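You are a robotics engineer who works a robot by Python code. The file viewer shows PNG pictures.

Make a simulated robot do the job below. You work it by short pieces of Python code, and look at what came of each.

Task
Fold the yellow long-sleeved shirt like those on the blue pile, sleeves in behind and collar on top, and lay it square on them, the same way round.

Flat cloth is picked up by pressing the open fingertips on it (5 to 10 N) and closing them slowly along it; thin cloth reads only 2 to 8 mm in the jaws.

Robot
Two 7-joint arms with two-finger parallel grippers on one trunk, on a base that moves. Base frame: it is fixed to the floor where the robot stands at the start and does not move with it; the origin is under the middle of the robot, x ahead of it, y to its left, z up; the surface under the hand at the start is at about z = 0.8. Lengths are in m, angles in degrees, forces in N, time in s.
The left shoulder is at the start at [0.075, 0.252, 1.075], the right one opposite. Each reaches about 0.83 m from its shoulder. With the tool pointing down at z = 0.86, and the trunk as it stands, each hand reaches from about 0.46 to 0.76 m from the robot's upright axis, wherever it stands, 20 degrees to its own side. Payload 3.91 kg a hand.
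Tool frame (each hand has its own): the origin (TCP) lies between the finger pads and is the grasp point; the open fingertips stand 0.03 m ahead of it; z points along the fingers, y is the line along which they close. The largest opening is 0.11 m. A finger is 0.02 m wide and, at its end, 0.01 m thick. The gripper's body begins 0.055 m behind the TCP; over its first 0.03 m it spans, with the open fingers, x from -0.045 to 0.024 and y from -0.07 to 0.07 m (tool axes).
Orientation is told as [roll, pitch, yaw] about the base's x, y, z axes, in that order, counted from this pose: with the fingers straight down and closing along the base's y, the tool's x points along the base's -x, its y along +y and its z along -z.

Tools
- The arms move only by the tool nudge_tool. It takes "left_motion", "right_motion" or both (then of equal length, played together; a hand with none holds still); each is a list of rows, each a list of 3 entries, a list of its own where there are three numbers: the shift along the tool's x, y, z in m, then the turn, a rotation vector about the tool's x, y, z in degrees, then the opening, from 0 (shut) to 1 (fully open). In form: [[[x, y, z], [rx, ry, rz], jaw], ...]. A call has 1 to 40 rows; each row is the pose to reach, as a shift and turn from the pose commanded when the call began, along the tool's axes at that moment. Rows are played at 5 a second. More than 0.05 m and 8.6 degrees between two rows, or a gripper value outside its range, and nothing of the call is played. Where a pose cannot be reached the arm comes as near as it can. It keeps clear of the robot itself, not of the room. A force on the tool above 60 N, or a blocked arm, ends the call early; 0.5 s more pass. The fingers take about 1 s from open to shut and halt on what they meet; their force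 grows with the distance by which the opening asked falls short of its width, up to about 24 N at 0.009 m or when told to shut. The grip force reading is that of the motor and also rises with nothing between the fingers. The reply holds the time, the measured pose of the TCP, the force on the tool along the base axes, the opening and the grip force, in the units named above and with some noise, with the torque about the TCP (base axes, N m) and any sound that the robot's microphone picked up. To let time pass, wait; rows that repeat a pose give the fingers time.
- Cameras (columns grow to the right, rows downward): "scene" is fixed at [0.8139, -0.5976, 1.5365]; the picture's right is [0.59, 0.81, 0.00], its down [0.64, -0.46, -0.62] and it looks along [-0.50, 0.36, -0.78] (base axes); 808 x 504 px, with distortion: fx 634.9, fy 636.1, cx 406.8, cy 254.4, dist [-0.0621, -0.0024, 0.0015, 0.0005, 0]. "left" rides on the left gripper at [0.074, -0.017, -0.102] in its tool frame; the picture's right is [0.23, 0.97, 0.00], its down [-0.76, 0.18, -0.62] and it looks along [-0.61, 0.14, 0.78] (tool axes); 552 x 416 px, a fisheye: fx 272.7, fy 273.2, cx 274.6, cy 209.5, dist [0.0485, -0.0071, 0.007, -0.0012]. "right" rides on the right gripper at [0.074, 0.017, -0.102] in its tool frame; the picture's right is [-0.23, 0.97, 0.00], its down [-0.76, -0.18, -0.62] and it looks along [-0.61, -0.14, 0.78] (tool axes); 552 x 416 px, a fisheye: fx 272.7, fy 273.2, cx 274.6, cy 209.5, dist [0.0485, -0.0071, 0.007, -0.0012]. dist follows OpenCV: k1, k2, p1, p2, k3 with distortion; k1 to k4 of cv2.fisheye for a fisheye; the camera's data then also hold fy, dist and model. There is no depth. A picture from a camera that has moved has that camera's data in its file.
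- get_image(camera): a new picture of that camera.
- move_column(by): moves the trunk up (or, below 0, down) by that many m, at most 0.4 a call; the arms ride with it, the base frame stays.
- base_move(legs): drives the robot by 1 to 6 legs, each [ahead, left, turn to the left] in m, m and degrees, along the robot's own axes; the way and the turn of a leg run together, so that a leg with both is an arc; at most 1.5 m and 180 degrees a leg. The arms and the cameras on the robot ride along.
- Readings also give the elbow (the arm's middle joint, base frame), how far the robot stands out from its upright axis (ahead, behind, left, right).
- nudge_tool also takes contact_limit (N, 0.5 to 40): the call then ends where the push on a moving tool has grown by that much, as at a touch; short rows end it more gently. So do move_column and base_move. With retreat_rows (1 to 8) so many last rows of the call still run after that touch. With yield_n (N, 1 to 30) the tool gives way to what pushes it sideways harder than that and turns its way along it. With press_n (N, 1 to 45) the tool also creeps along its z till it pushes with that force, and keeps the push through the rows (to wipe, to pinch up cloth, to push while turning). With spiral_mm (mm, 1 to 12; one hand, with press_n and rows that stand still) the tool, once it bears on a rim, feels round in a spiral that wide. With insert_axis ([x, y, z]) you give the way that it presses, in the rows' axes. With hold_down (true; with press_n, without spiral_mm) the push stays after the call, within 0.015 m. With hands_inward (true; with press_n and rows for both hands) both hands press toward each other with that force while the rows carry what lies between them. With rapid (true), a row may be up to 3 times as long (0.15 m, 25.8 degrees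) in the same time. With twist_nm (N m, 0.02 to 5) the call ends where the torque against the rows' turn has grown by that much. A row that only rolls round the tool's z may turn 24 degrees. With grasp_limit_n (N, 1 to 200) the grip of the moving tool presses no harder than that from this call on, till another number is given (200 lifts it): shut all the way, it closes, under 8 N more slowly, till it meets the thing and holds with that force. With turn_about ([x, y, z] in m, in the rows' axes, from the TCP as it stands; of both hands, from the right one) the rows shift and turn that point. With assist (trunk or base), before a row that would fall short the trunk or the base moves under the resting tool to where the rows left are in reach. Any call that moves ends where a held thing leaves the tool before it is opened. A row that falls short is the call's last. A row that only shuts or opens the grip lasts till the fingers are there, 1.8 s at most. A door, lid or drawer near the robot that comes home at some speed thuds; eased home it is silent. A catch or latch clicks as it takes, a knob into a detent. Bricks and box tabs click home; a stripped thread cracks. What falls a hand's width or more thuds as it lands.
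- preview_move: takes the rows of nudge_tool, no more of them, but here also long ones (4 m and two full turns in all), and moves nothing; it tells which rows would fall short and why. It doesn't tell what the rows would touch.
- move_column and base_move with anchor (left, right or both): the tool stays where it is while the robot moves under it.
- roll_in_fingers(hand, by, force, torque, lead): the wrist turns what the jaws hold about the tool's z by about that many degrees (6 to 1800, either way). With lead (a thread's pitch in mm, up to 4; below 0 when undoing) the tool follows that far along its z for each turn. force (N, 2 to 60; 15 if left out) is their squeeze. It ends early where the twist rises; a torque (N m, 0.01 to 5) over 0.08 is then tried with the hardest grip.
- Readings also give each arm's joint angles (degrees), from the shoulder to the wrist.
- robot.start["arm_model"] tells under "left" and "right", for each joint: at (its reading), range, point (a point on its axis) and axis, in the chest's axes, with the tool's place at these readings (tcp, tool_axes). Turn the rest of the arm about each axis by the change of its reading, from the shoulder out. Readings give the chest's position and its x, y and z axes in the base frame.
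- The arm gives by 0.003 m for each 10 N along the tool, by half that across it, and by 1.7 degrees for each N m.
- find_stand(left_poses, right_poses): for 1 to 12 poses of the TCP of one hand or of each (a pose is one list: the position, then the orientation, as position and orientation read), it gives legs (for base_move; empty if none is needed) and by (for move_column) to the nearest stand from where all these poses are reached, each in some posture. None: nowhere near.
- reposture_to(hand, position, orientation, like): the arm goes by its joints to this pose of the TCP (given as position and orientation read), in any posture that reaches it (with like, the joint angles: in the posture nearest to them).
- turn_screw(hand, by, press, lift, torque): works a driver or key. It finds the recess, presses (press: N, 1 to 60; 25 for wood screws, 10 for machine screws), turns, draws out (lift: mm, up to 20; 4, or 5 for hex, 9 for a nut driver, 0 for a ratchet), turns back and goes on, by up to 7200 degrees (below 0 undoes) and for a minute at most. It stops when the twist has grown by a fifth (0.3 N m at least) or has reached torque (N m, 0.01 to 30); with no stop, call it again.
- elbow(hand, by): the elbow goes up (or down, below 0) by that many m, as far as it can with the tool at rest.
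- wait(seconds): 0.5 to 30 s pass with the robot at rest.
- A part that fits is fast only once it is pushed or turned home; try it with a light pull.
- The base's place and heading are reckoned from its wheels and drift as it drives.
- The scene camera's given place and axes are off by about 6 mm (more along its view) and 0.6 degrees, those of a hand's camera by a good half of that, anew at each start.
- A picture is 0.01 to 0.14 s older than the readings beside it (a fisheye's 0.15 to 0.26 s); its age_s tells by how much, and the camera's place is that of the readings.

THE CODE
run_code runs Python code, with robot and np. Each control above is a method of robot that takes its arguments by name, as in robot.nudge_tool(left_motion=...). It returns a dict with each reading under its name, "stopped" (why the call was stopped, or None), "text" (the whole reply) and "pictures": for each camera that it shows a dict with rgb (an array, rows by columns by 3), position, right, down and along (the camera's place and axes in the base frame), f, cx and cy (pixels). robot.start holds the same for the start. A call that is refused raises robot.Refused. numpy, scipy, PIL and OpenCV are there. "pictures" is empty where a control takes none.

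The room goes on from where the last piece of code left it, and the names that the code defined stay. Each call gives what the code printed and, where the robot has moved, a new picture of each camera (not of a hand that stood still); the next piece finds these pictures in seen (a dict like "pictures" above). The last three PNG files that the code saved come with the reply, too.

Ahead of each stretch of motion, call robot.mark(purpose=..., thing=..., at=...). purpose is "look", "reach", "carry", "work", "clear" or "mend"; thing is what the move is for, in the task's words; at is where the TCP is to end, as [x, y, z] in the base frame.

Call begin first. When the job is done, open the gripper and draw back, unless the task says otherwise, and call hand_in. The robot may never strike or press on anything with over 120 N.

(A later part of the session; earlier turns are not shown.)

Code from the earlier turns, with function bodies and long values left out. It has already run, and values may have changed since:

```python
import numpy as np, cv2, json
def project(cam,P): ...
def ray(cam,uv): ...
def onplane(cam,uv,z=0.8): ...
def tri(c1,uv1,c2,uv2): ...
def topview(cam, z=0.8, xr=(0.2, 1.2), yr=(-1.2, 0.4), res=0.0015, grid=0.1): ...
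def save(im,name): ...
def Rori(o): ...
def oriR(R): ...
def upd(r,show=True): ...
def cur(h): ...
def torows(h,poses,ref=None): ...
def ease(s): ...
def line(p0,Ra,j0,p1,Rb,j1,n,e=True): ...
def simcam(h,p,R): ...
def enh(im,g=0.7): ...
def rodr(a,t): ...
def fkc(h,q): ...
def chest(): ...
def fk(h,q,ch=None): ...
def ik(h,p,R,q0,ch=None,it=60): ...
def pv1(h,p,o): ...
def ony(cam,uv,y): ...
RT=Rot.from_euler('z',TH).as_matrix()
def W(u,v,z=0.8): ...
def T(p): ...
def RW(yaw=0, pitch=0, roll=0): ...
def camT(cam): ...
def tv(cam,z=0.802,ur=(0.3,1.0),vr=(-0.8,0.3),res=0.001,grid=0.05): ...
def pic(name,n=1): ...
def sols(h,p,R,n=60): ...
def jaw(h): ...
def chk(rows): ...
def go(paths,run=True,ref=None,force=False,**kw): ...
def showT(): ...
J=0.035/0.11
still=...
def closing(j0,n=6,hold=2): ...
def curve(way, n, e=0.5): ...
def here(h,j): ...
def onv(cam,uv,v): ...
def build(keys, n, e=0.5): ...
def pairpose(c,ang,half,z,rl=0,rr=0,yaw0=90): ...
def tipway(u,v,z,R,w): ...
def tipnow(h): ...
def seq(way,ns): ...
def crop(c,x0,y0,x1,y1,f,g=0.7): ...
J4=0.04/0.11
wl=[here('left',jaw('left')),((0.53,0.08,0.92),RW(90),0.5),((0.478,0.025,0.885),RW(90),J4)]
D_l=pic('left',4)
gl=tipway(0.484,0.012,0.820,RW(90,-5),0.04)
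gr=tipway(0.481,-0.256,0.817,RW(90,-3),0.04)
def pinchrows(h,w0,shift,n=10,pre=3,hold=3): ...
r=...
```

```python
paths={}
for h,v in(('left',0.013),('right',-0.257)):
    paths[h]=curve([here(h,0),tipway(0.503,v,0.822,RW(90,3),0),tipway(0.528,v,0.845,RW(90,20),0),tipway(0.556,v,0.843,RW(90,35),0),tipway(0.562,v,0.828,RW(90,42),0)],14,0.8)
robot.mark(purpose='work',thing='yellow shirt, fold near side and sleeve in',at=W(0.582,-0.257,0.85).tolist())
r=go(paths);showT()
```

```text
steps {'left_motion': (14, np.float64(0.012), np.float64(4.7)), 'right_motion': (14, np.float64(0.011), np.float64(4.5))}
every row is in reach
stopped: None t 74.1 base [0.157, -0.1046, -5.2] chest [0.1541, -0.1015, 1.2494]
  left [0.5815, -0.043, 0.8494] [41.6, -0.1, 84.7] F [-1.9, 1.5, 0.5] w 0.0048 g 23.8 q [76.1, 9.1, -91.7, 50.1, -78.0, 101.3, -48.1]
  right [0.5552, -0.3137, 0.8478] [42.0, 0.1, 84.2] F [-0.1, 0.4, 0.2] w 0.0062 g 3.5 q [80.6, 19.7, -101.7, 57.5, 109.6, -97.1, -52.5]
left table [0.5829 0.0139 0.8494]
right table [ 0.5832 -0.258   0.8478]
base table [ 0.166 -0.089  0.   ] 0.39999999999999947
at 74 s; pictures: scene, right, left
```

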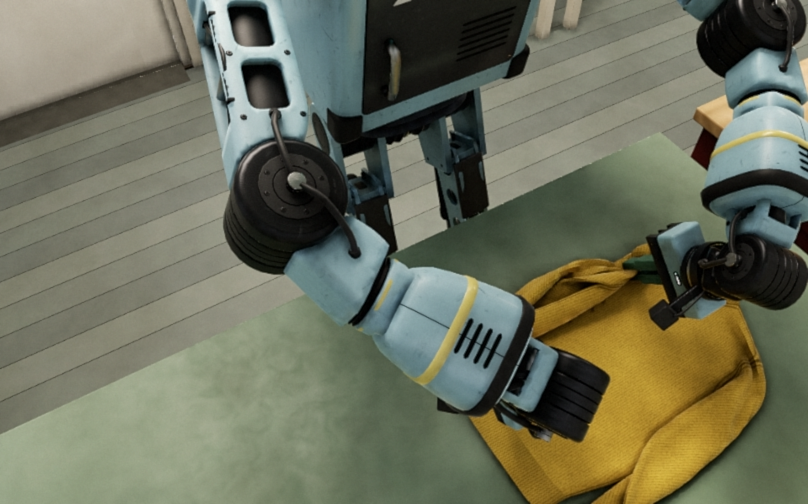

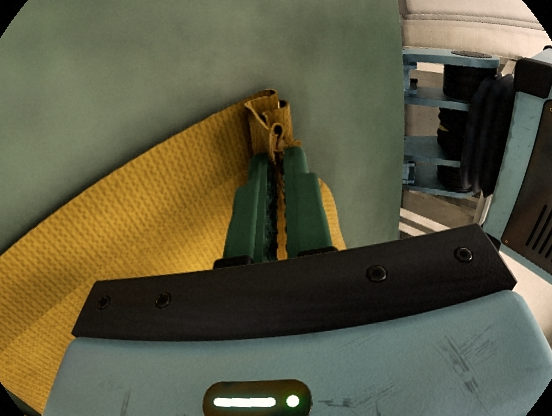

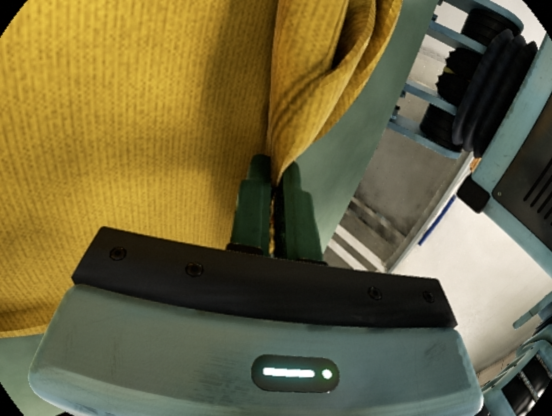

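```python
B=pic('scene',5);E_l=pic('left',4);E_r=pic('right',4)
save(crop(B,480,210,720,380,5),'a.png');save(crop(E_r,190,60,380,270,4.5),'b.png');save(enh(tv(B,0.815,(0.42,0.72),(-0.3,0.17),0.0004,0.05)),'c.png')
```

```text
at 79 s; pictures: a.png, b.png, c.png
```

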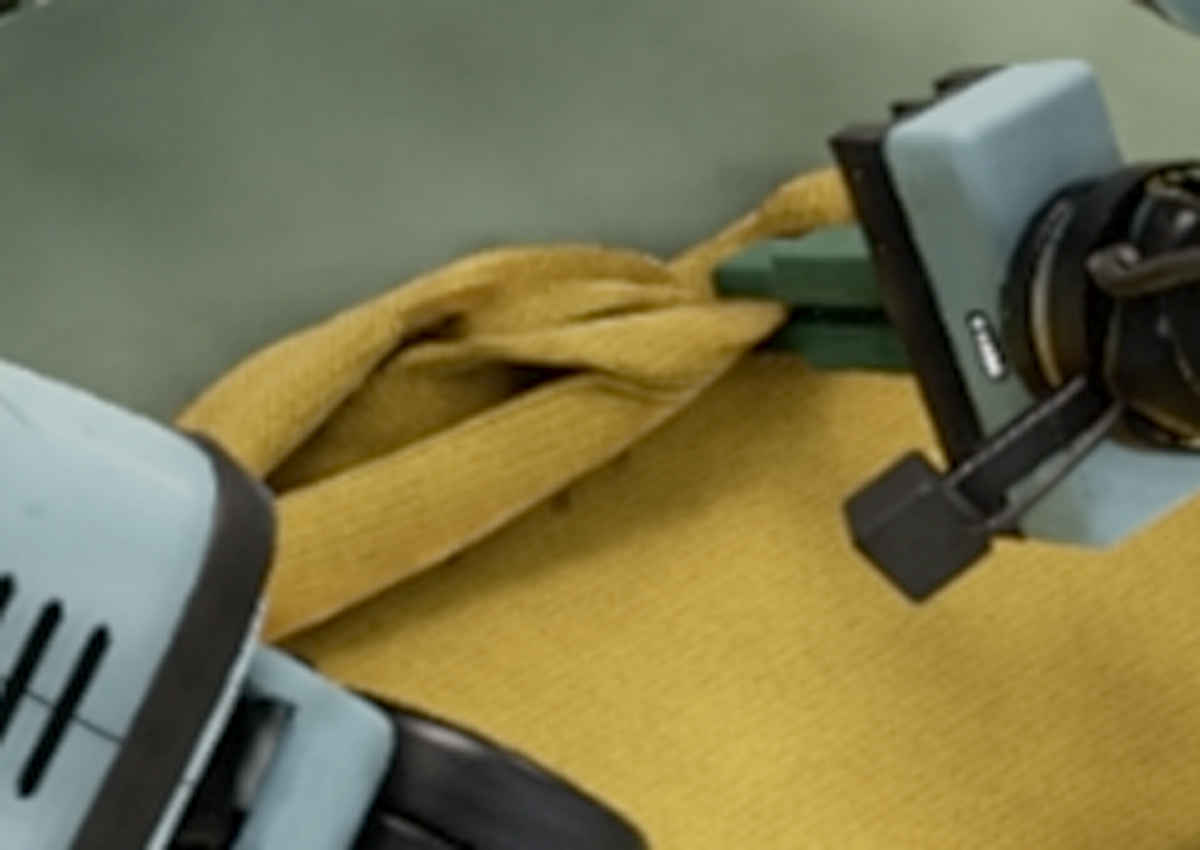

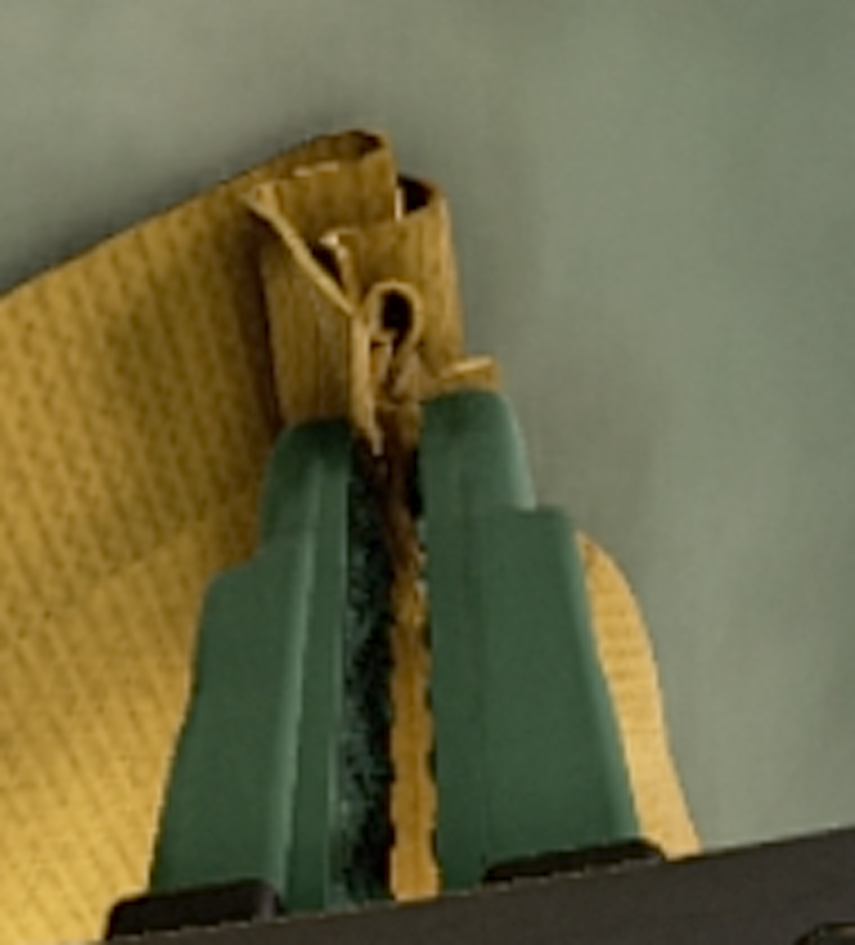

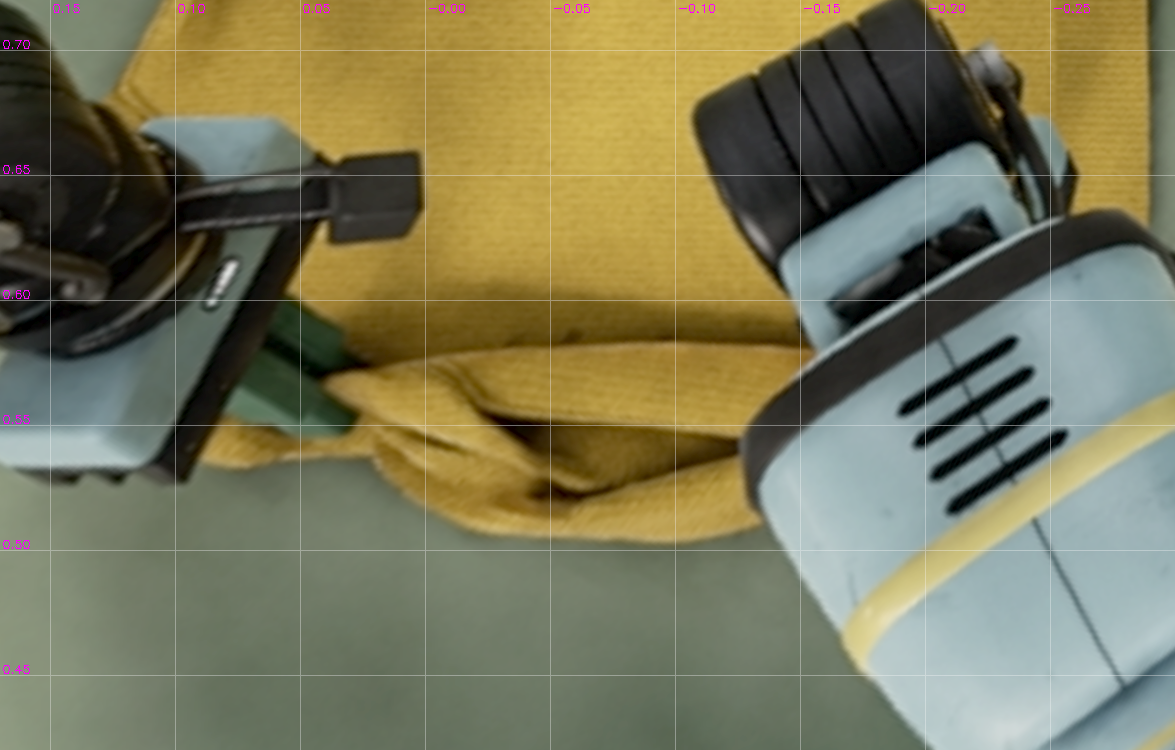

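```python
paths={}
for h,v in(('left',0.013),('right',-0.257)):
    way=[here(h,0),tipway(0.565,v,0.825,RW(90,34),0.018),tipway(0.59,v,0.819,RW(90,18),0.022),tipway(0.625,v,0.819,RW(90,8),0.025),tipway(0.63,v,0.85,RW(90,4),0.03)]
    way.append(tipway(0.58,0.0,0.90,RW(90,0),0.03) if h=='left' else tipway(0.60,-0.34,0.92,RW(90,0),0.03))
    paths[h]=seq(way,[3,3,4,2,4])
robot.mark(purpose='clear',thing='yellow shirt, near side',at=W(0.60,-0.34,0.95).tolist())
r=go(paths);showT()
B=pic('scene',4);save(enh(tv(B,0.81,(0.42,0.86),(-0.35,0.18),0.00045)),'a.png')
```

```text
steps {'left_motion': (16, np.float64(0.018), np.float64(5.3)), 'right_motion': (16, np.float64(0.028), np.float64(5.3))}
every row is in reach
stopped: None t 82.8 base [0.157, -0.1046, -5.2] chest [0.1535, -0.1015, 1.2499]
  left [0.5779, -0.0567, 0.9291] [0.2, 0.1, 84.5] F [-0.1, 0.3, -0.4] w 0.0302 g 0.0 q [86.4, 26.2, -93.7, 101.5, -104.8, 82.7, -13.7]
  right [0.5644, -0.3969, 0.9492] [0.1, 0.1, 84.4] F [0.3, 0.0, 0.5] w 0.0298 g 0.1 q [96.5, 50.6, -102.9, 106.8, 82.5, -75.4, -32.1]
left table [ 0.5807 -0.      0.9291]
right table [ 0.6004 -0.3399  0.9492]
base table [ 0.166 -0.089  0.   ] 0.39999999999999947
at 83 s; pictures: scene, right, left, a.png
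```

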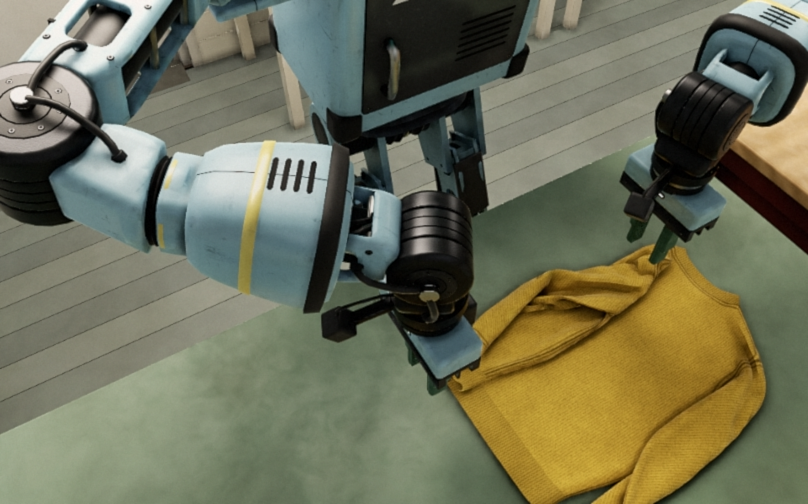

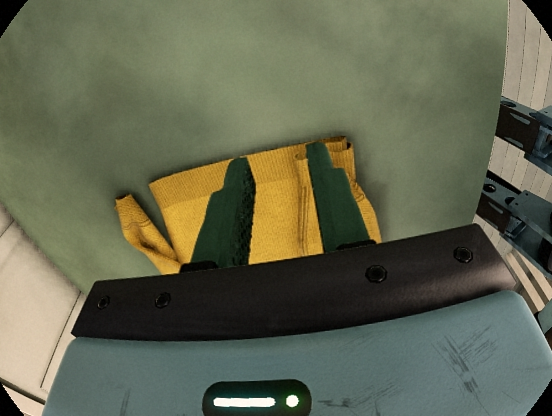

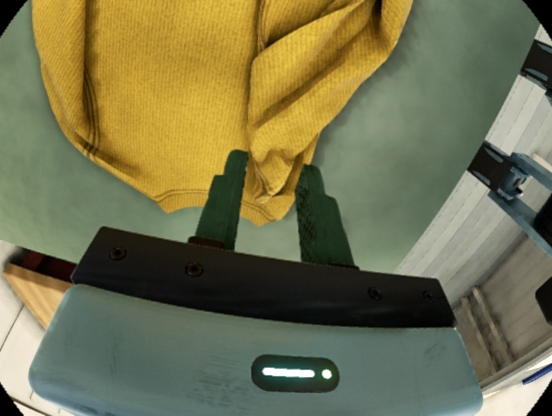

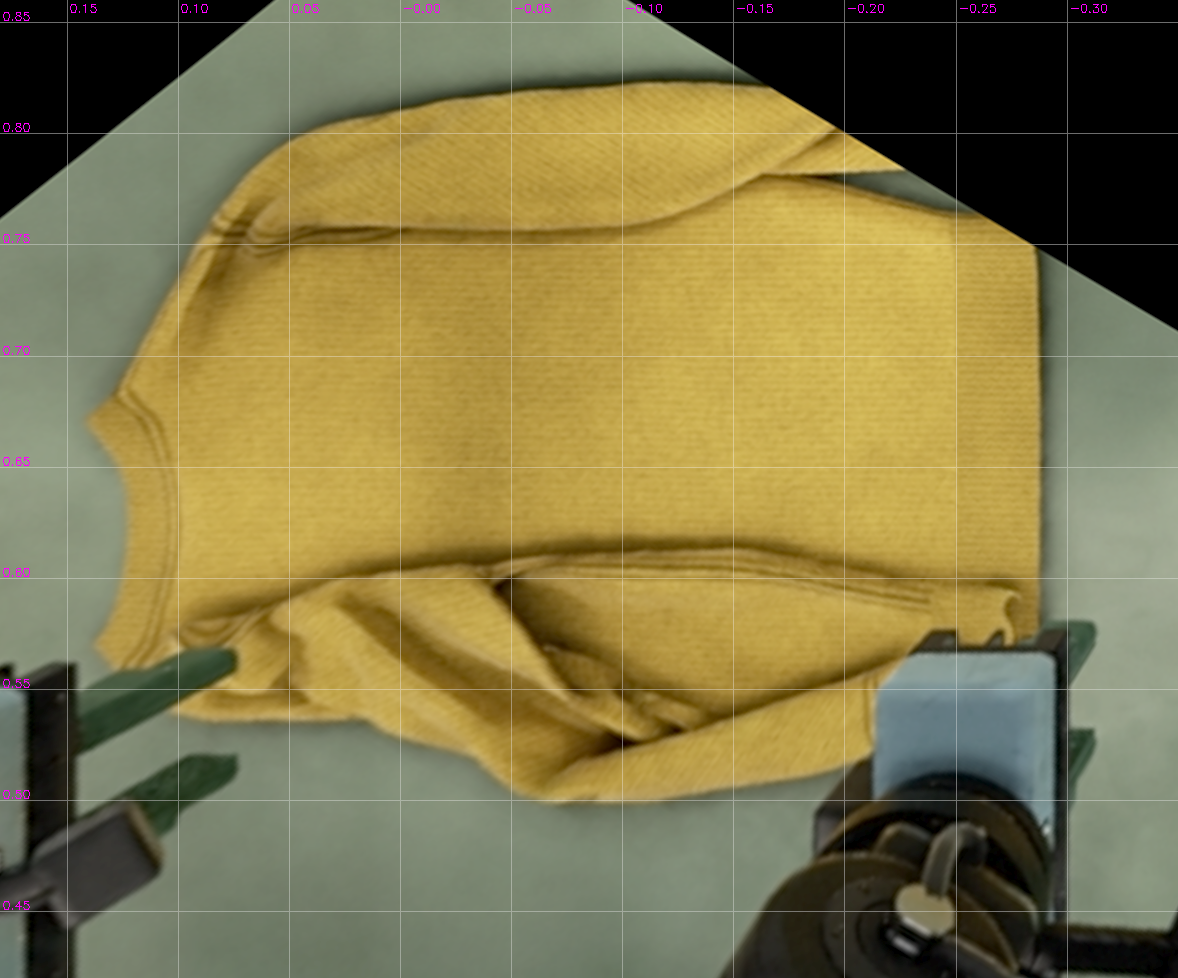

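```python
J3=0.03/0.11
wl=[here('left',J3),tipway(0.535,-0.07,0.885,RW(90),0.03),tipway(0.513,-0.115,0.85,RW(90),0.03)]
wr=[here('right',J3),tipway(0.74,-0.33,0.93,RW(90),0.03)]
robot.mark(purpose='reach',thing='yellow shirt, near sleeve',at=W(0.513,-0.115,0.835).tolist())
r=go({'left':curve(wl,8),'right':curve(wr,8)});showT()
F_l=pic('left',4);F_r=pic('right',4)
save(enh(tv(F_l,0.812,(0.45,0.68),(-0.24,0.08),0.0003,0.025)),'a.png');save(enh(tv(F_r,0.807,(0.45,0.9),(-0.36,-0.05),0.0005,0.05)),'b.png')
```

```text
steps {'left_motion': (8, np.float64(0.022), np.float64(0.1)), 'right_motion': (8, np.float64(0.022), np.float64(0.0))}
every row is in reach
stopped: None t 84.8 base [0.157, -0.1046, -5.2] chest [0.1534, -0.1016, 1.2501]
  left [0.4986, -0.1644, 0.8794] [0.0, 0.0, 84.2] F [0.2, 0.0, -0.1] w 0.0302 g 0.1 q [80.7, 8.4, -98.8, 97.0, -111.6, 81.4, 1.2]
  right [0.7041, -0.4009, 0.9596] [0.3, -0.4, 84.4] F [0.1, -0.1, 0.1] w 0.0298 g 0.1 q [95.8, 31.9, -98.7, 67.7, 90.7, -77.8, -53.5]
left table [ 0.5123 -0.115   0.8794]
right table [ 0.7399 -0.3303  0.9596]
base table [ 0.166 -0.089  0.   ] 0.39999999999999947
at 85 s; pictures: scene, right, left, a.png, b.png
```

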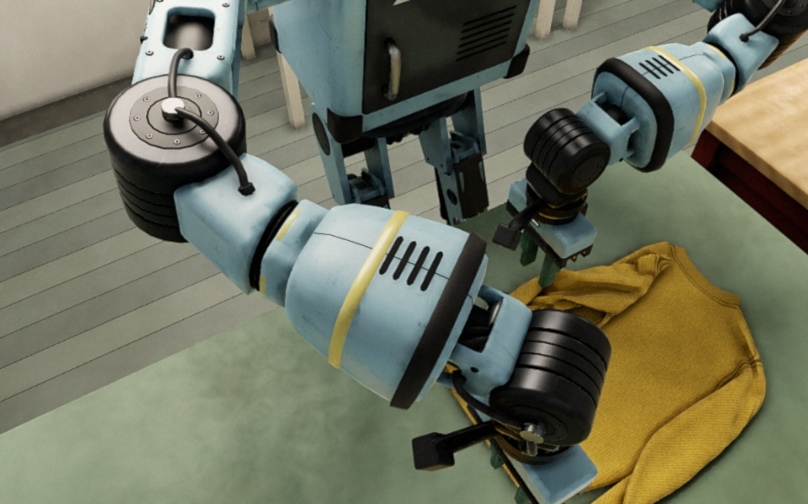

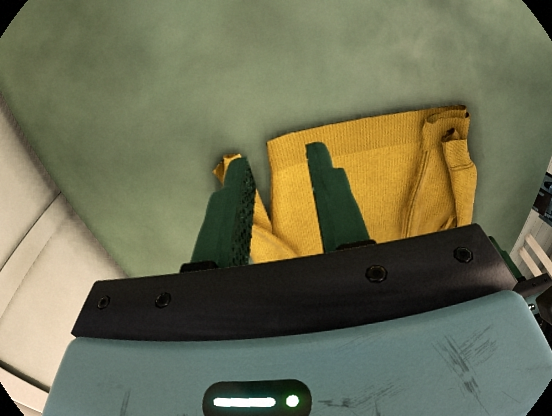

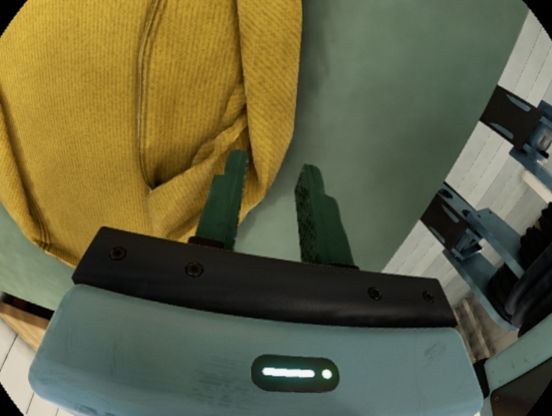

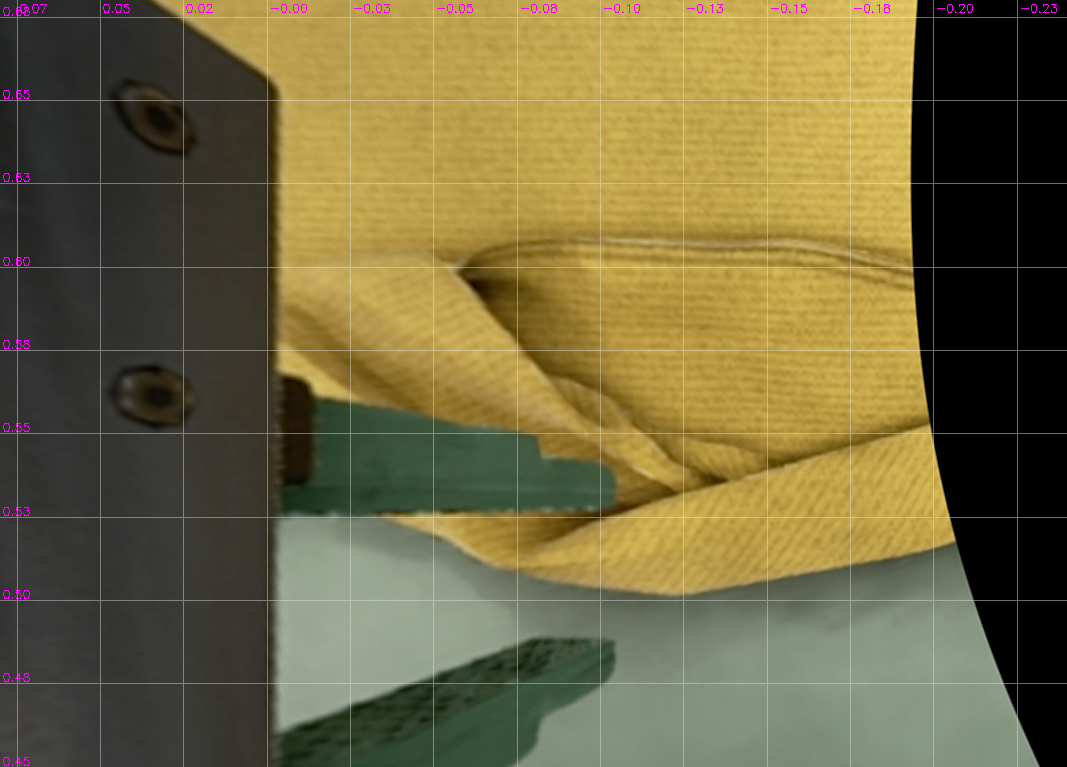

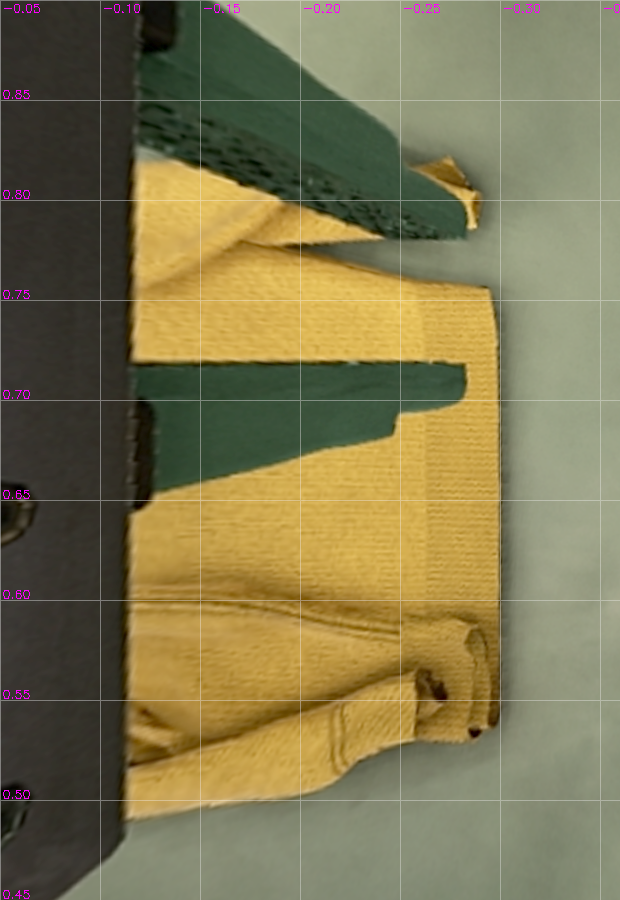

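```python
gl=tipway(0.511,-0.125,0.815,RW(90,-6),0.03)
robot.mark(purpose='reach',thing='yellow shirt, near sleeve',at=W(0.511,-0.125,0.835).tolist())
r=go({'left':curve([here('left',J3),gl],5)})
if r and not r['stopped']:
    r=upd(robot.nudge_tool(left_motion=pinchrows('left',0.03,(0.011,0,0),n=8,pre=7,hold=3),press_n=6));showT()
```

```text
steps {'left_motion': (5, np.float64(0.009), np.float64(1.5))}
every row is in reach
stopped: None t 86.1 base [0.157, -0.1046, -5.2] chest [0.1535, -0.1015, 1.2501]
  left [0.4937, -0.1738, 0.845] [-6.0, 0.2, 84.3] F [0.5, -0.1, -0.2] w 0.0302 g 0.1 q [78.0, 6.1, -103.0, 95.9, -121.0, 78.5, 5.8]
  right [0.7041, -0.401, 0.9597] [0.2, -0.3, 84.3] F [0.0, -0.1, 0.1] w 0.0298 g 0.2 q [95.8, 31.9, -98.8, 67.9, 90.6, -77.7, -53.4]
stopped: None t 90.2 base [0.157, -0.1046, -5.2] chest [0.153, -0.1012, 1.2499]
  left [0.5052, -0.1753, 0.8345] [-6.1, 0.0, 84.4] F [-0.8, -0.3, 4.8] w 0.0036 g 23.8 q [77.4, 5.5, -103.3, 92.4, -121.1, 77.0, 3.6]
  right [0.7037, -0.401, 0.9597] [0.2, -0.3, 84.3] F [0.1, -0.4, 0.2] w 0.0298 g 0.0 q [95.8, 31.9, -98.8, 67.9, 90.6, -77.7, -53.4]
left table [ 0.5199 -0.1252  0.8345]
right table [ 0.7395 -0.3304  0.9597]
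base table [ 0.166 -0.089  0.   ] 0.39999999999999947
at 90 s; pictures: scene, left
```

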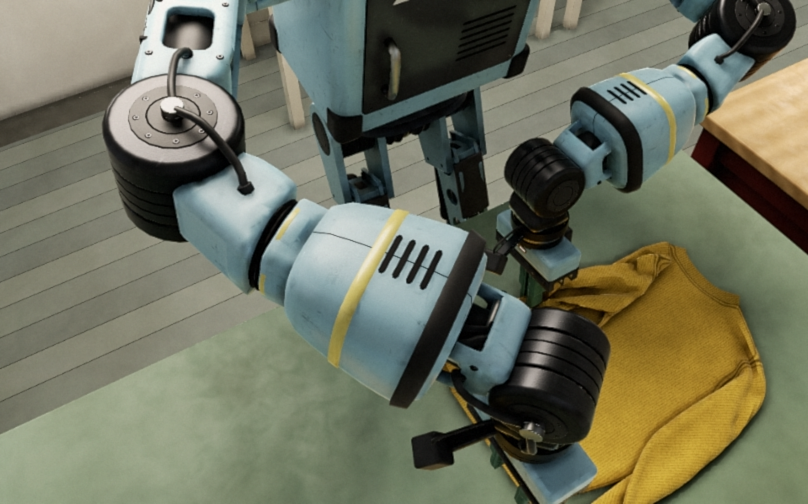

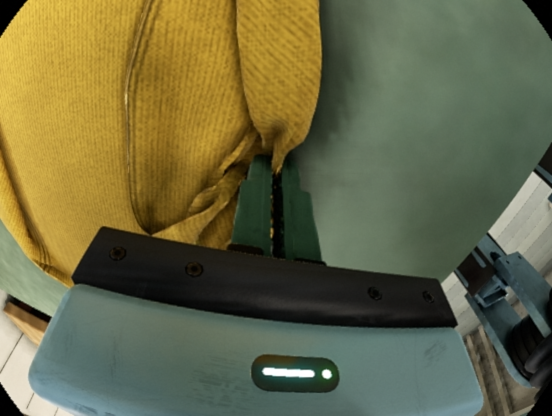

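```python
way=[here('left',0),tipway(0.527,-0.125,0.83,RW(90,-3),0),tipway(0.565,-0.125,0.85,RW(90,5),0),tipway(0.602,-0.125,0.843,RW(90,12),0),tipway(0.607,-0.125,0.827,RW(90,14),0)]
robot.mark(purpose='work',thing='yellow shirt, near sleeve onto the back',at=W(0.614,-0.125,0.856).tolist())
r=go({'left':curve(way,11,0.7)});showT()
```

```text
steps {'left_motion': (11, np.float64(0.018), np.float64(2.8))}
every row is in reach
stopped: None t 92.9 base [0.157, -0.1046, -5.2] chest [0.1534, -0.1012, 1.25]
  left [0.5995, -0.1843, 0.8543] [13.7, 0.0, 84.2] F [-0.9, 0.5, -0.1] w 0.0036 g 24.7 q [78.8, -3.8, -92.9, 53.8, -95.5, 83.4, -32.4]
  right [0.7041, -0.4008, 0.9599] [0.2, -0.3, 84.3] F [0.2, -0.3, 0.0] w 0.0298 g 0.0 q [95.8, 31.9, -98.8, 67.9, 90.6, -77.7, -53.4]
left table [ 0.6146 -0.1249  0.8543]
right table [ 0.7399 -0.3302  0.9599]
base table [ 0.166 -0.089  0.   ] 0.39999999999999947
at 93 s; pictures: scene, left
```

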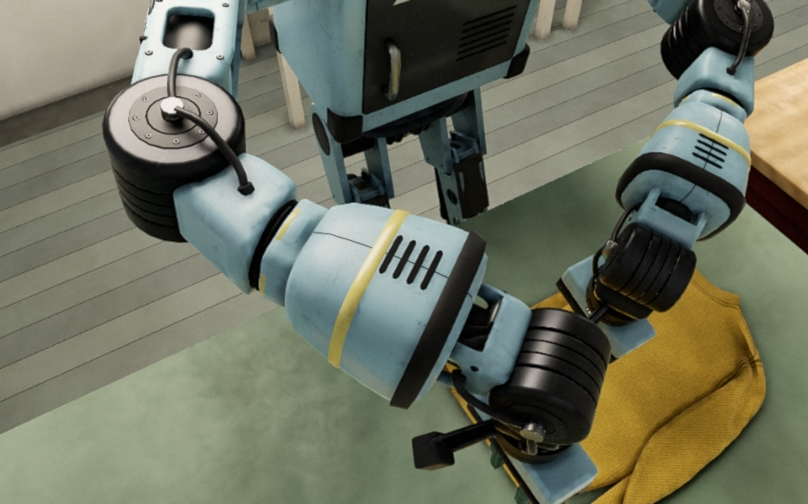

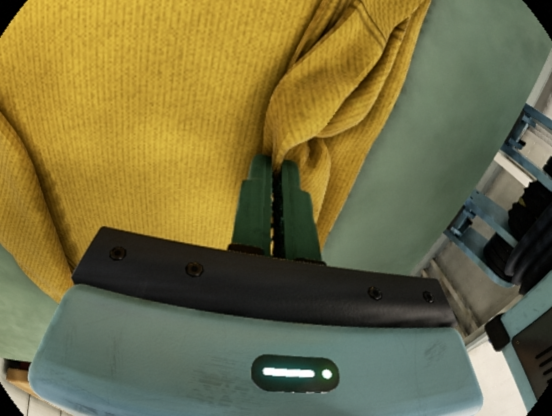

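```python
way=[here('left',0),tipway(0.609,-0.125,0.826,RW(90,12),0.022),tipway(0.615,-0.12,0.86,RW(90,8),0.03),tipway(0.66,-0.06,0.93,RW(90,3),0.035),tipway(0.74,0.03,0.96,RW(90),0.04)]
robot.mark(purpose='clear',thing='yellow shirt, near sleeve',at=W(0.74,0.03,0.99).tolist())
r=go({'left':seq(way,[3,2,4,4])})
robot.mark(purpose='reach',thing='yellow shirt, far side and sleeve',at=W(0.74,0.03,0.92).tolist())
r=upd(robot.move_column(by=-0.07));showT()
B=pic('scene',4);save(enh(tv(B,0.81,(0.42,0.86),(-0.35,0.18),0.00045)),'a.png')
G_l=pic('left',4);G_r=pic('right',4)
save(enh(tv(G_l,0.81,(0.5,0.88),(-0.1,0.16),0.0004,0.025)),'b.png');save(enh(tv(G_r,0.807,(0.5,0.88),(-0.36,-0.15),0.0004,0.025)),'c.png')
```

```text
steps {'left_motion': (13, np.float64(0.031), np.float64(2.0))}
every row is in reach
stopped: None t 96.1 base [0.157, -0.1046, -5.2] chest [0.1533, -0.1013, 1.2499]
  left [0.7394, -0.0413, 0.9892] [0.2, 0.0, 84.6] F [-0.1, 0.0, -0.2] w 0.0398 g 0.2 q [93.3, 15.8, -88.4, 61.9, -96.2, 86.2, -44.0]
  right [0.7039, -0.4011, 0.9597] [0.2, -0.3, 84.3] F [0.1, -0.4, 0.0] w 0.0298 g 0.1 q [95.8, 32.0, -98.8, 67.9, 90.6, -77.7, -53.4]
stopped: None t 97.5 base [0.157, -0.1046, -5.2] chest [0.1932, -0.1048, 1.1758]
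  left [0.7396, -0.0411, 0.9204] [0.2, -0.1, 84.7] F [0.1, 0.9, -0.6] w 0.0398 g 0.1 q [102.9, 21.0, -82.6, 75.8, -100.4, 91.1, -36.1]
  right [0.7046, -0.4007, 0.8917] [0.0, -0.1, 84.3] F [-0.2, -0.4, -0.6] w 0.0298 g 0.0 q [86.5, 34.8, -61.1, 81.4, 66.3, -98.1, -50.3]
left table [0.7401 0.0313 0.9204]
right table [ 0.7403 -0.33    0.8917]
base table [ 0.166 -0.089  0.   ] 0.39999999999999947
at 98 s; pictures: scene, right, left, a.png, b.png, c.png
```

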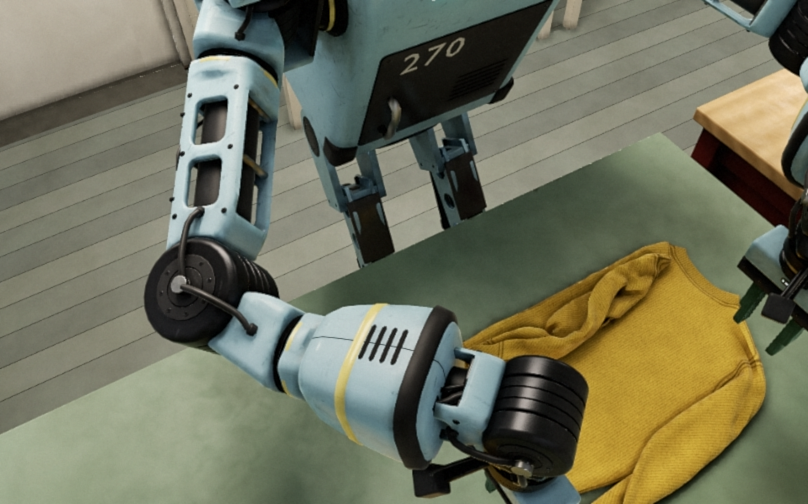

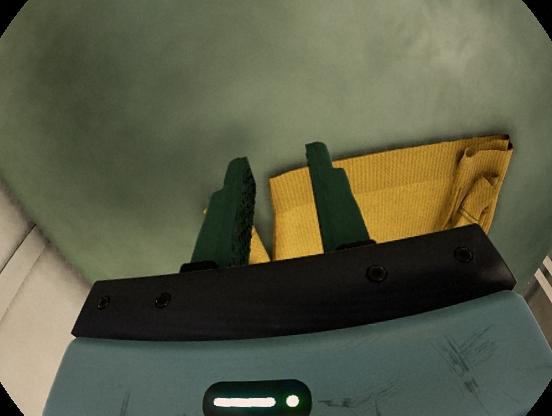

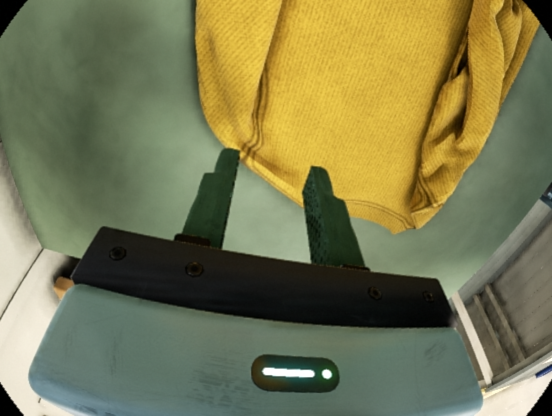

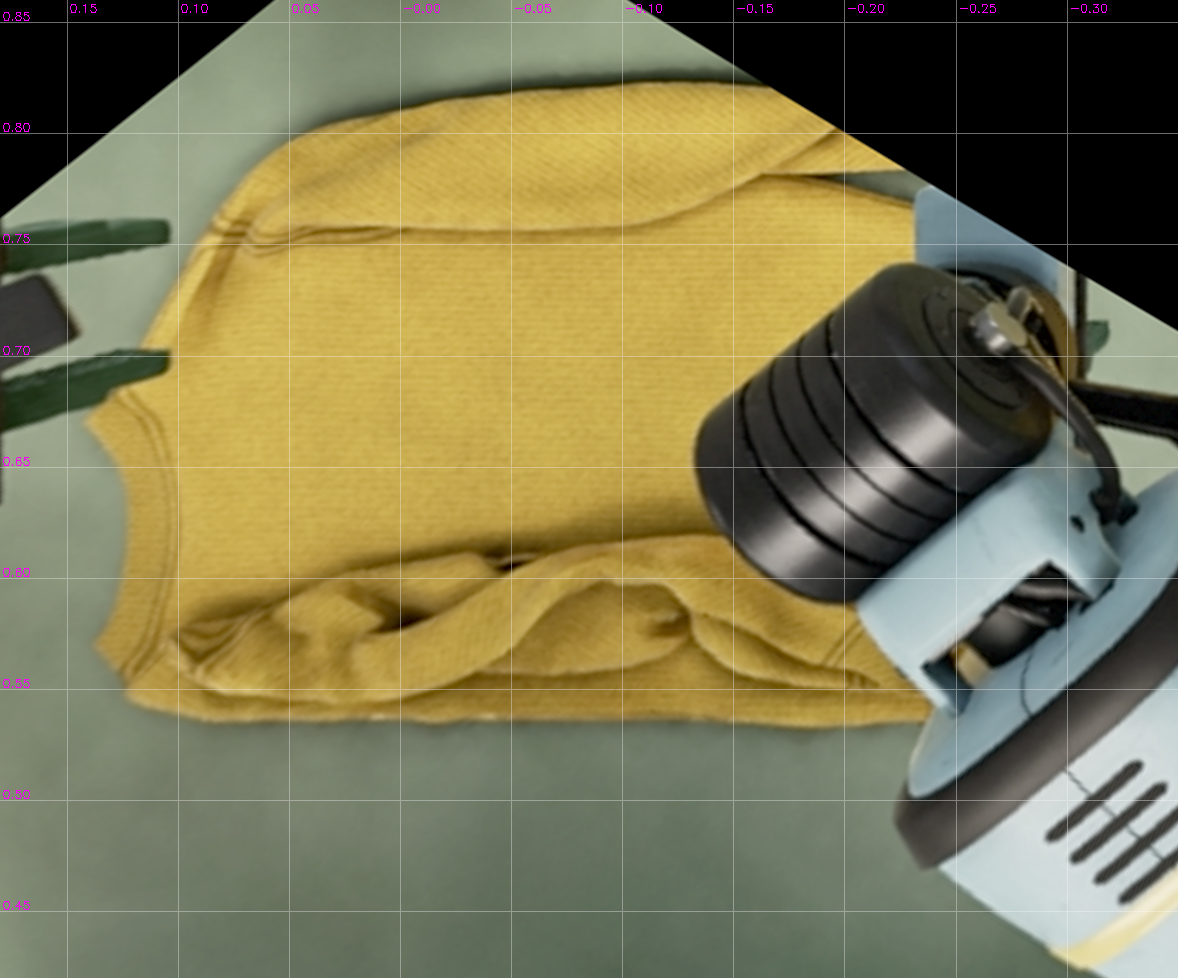

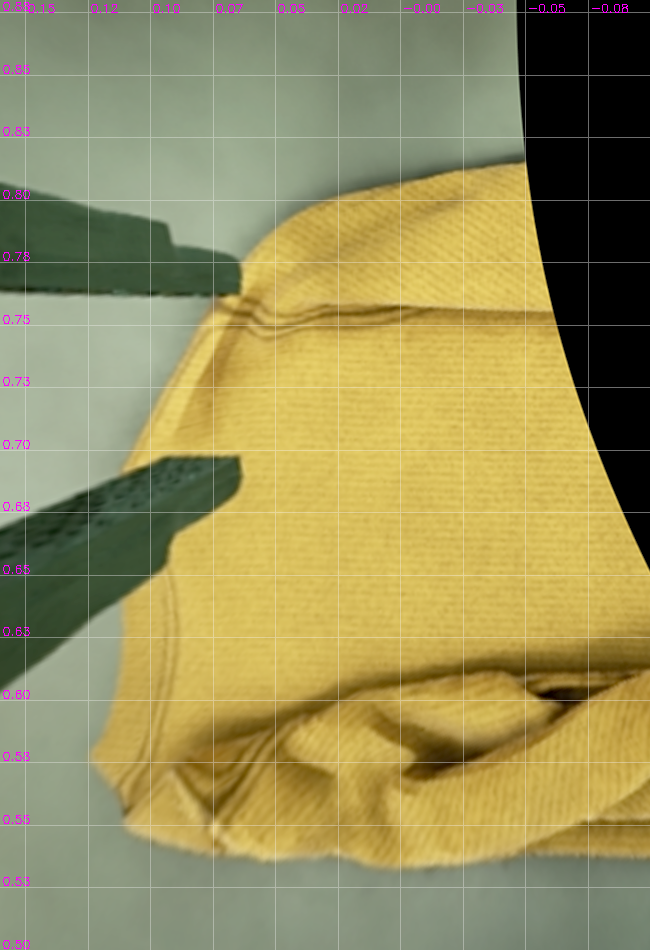

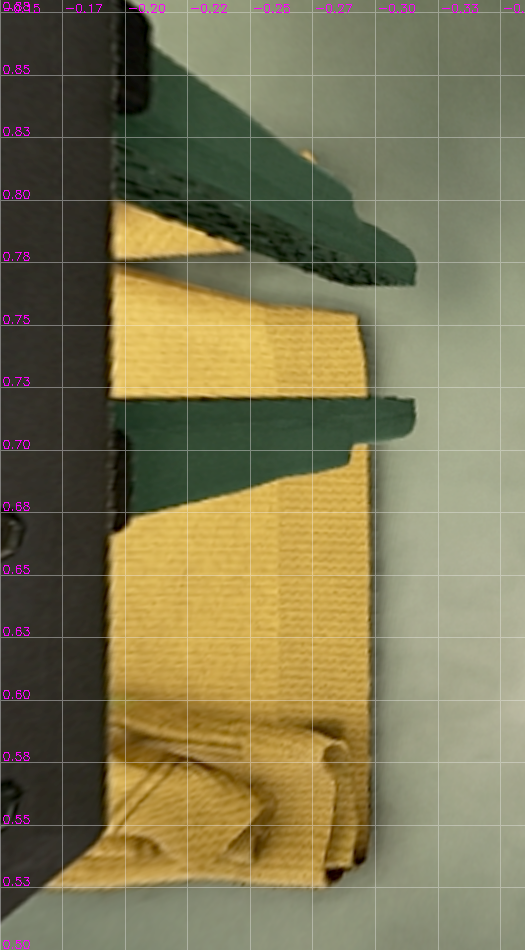

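```python
J28=0.028/0.11
gl=tipway(0.781,0.0,0.819,RW(90,4),0.038);gr=tipway(0.733,-0.272,0.812,RW(90,0),0.028)
robot.mark(purpose='reach',thing='yellow shirt, far side and sleeve',at=W(0.733,-0.272,0.835).tolist())
r=go({'left':curve([here('left',J4),tipway(0.776,0.004,0.855,RW(90,3),0.038),gl],7),'right':curve([here('right',J3),tipway(0.734,-0.28,0.835,RW(90),0.028),gr],7)})
if r and not r['stopped']:
    r=upd(robot.nudge_tool(left_motion=still(0.038/0.11,6),right_motion=still(J28,6),press_n=7));showT()
```

```text
steps {'left_motion': (7, np.float64(0.016), np.float64(0.8)), 'right_motion': (7, np.float64(0.014), np.float64(0.0))}
every row is in reach
stopped: None t 99.4 base [0.157, -0.1046, -5.2] chest [0.1936, -0.1049, 1.1758]
  left [0.7792, -0.0767, 0.8478] [4.2, 0.3, 84.3] F [-0.3, 0.2, 0.1] w 0.0398 g 0.1 q [98.7, 5.3, -84.4, 44.7, -100.6, 85.5, -51.2]
  right [0.7026, -0.3423, 0.8404] [0.1, -0.1, 84.4] F [-0.1, -0.2, 0.3] w 0.0298 g 0.0 q [82.9, 28.0, -64.0, 79.1, 61.7, -94.2, -45.7]
stopped: None t 100.7 base [0.157, -0.1046, -5.2] chest [0.1926, -0.1049, 1.176]
  left [0.7779, -0.0771, 0.8347] [4.0, 0.1, 84.3] F [-0.3, 1.1, 6.8] w 0.0365 g 0.0 q [97.7, 4.6, -84.9, 43.3, -101.1, 84.1, -51.8]
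  right [0.7026, -0.3424, 0.8338] [-0.1, 0.0, 84.4] F [-0.5, -1.0, 6.3] w 0.027 g 0.5 q [82.4, 27.7, -64.2, 78.3, 61.2, -93.3, -46.1]
left table [ 7.817e-01 -8.000e-04  8.347e-01]
right table [ 0.7327 -0.2722  0.8338]
base table [ 0.166 -0.089  0.   ] 0.39999999999999947
at 101 s; pictures: scene, right, left
```

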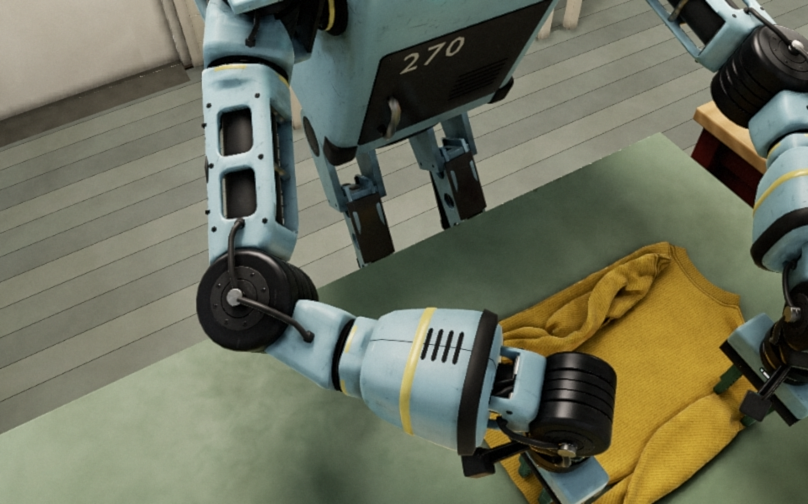

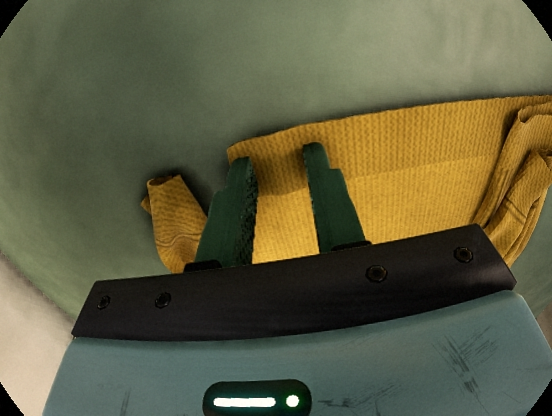

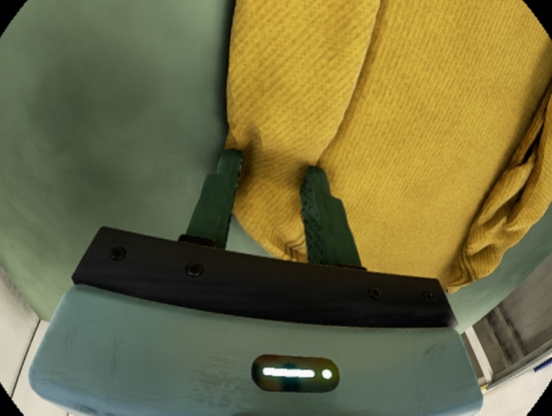

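```python
robot.mark(purpose='work',thing='yellow shirt, pinch far side and sleeve',at=W(0.722,-0.272,0.834).tolist())
r=upd(robot.nudge_tool(left_motion=pinchrows('left',0.0365,(-0.015,0,0),pre=1),right_motion=pinchrows('right',0.027,(-0.011,0,0),pre=1),press_n=7));showT()
```

```text
stopped: None t 104.0 base [0.157, -0.1046, -5.2] chest [0.193, -0.1048, 1.1759]
  left [0.7632, -0.0761, 0.835] [4.0, 0.2, 84.3] F [1.5, 0.4, 6.9] w 0.0045 g 23.7 q [97.2, 8.0, -85.2, 51.4, -101.4, 84.5, -47.2]
  right [0.6927, -0.341, 0.8339] [-0.2, -0.2, 84.4] F [1.7, -0.4, 7.2] w 0.0035 g 15.0 q [81.4, 29.1, -63.9, 81.7, 61.1, -93.7, -44.5]
left table [ 0.767  -0.0013  0.835 ]
right table [ 0.7227 -0.2718  0.8339]
base table [ 0.166 -0.089  0.   ] 0.39999999999999947
at 104 s; pictures: scene, right, left
```

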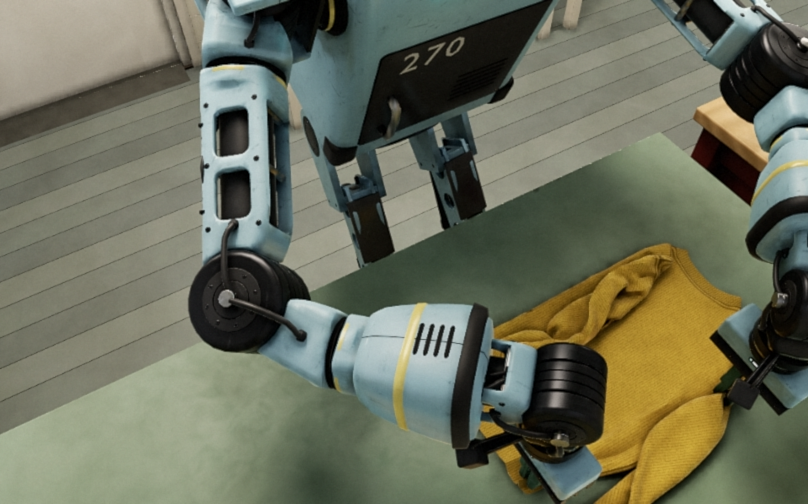

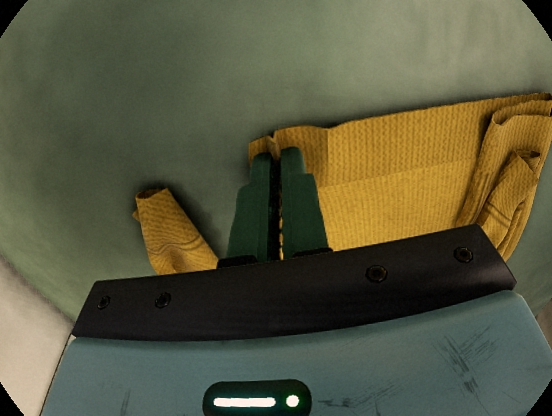

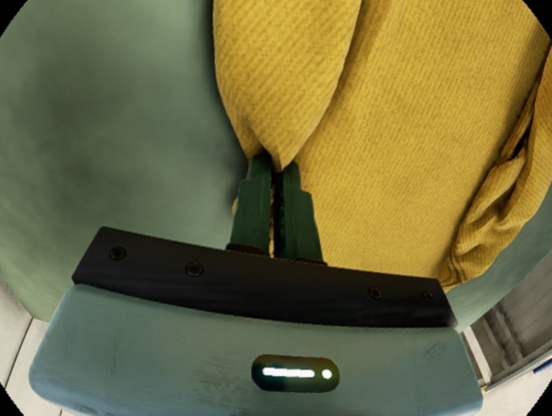

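```python
wl=[here('left',0),tipway(0.757,0.0,0.828,RW(90,-3),0),tipway(0.718,0.0,0.858,RW(90,-20),0),tipway(0.672,0.0,0.85,RW(90,-35),0),tipway(0.660,0.0,0.83,RW(90,-42),0)]
wr=[here('right',0),tipway(0.719,-0.272,0.815,RW(90,-4),0),tipway(0.705,-0.272,0.828,RW(90,-20),0),tipway(0.691,-0.272,0.827,RW(90,-35),0),tipway(0.687,-0.272,0.821,RW(90,-42),0)]
robot.mark(purpose='work',thing='yellow shirt, fold far side and sleeve in',at=W(0.667,-0.272,0.843).tolist())
r=go({'left':curve(wl,14,0.7),'right':curve(wr,14,0.7)});showT()
B=pic('scene',4);save(enh(tv(B,0.81,(0.42,0.86),(-0.35,0.18),0.00045)),'a.png')
```

```text
steps {'left_motion': (14, np.float64(0.017), np.float64(4.4)), 'right_motion': (14, np.float64(0.007), np.float64(4.0))}
every row is in reach
stopped: None t 107.2 base [0.157, -0.1046, -5.2] chest [0.1939, -0.105, 1.1757]
  left [0.6367, -0.0621, 0.8499] [-41.8, -0.1, 84.5] F [2.3, -1.1, -1.2] w 0.0042 g 24.2 q [91.7, 28.8, -100.0, 118.2, -158.8, 85.8, 7.6]
  right [0.6359, -0.3359, 0.8398] [-41.7, 0.1, 84.5] F [0.1, 0.0, 0.2] w 0.0034 g 15.1 q [65.6, 44.6, -69.1, 120.0, 15.1, -78.2, -18.4]
left table [6.397e-01 3.000e-04 8.499e-01]
right table [ 0.6656 -0.2722  0.8398]
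base table [ 0.166 -0.089  0.   ] 0.39999999999999947
at 107 s; pictures: scene, right, left, a.png
```

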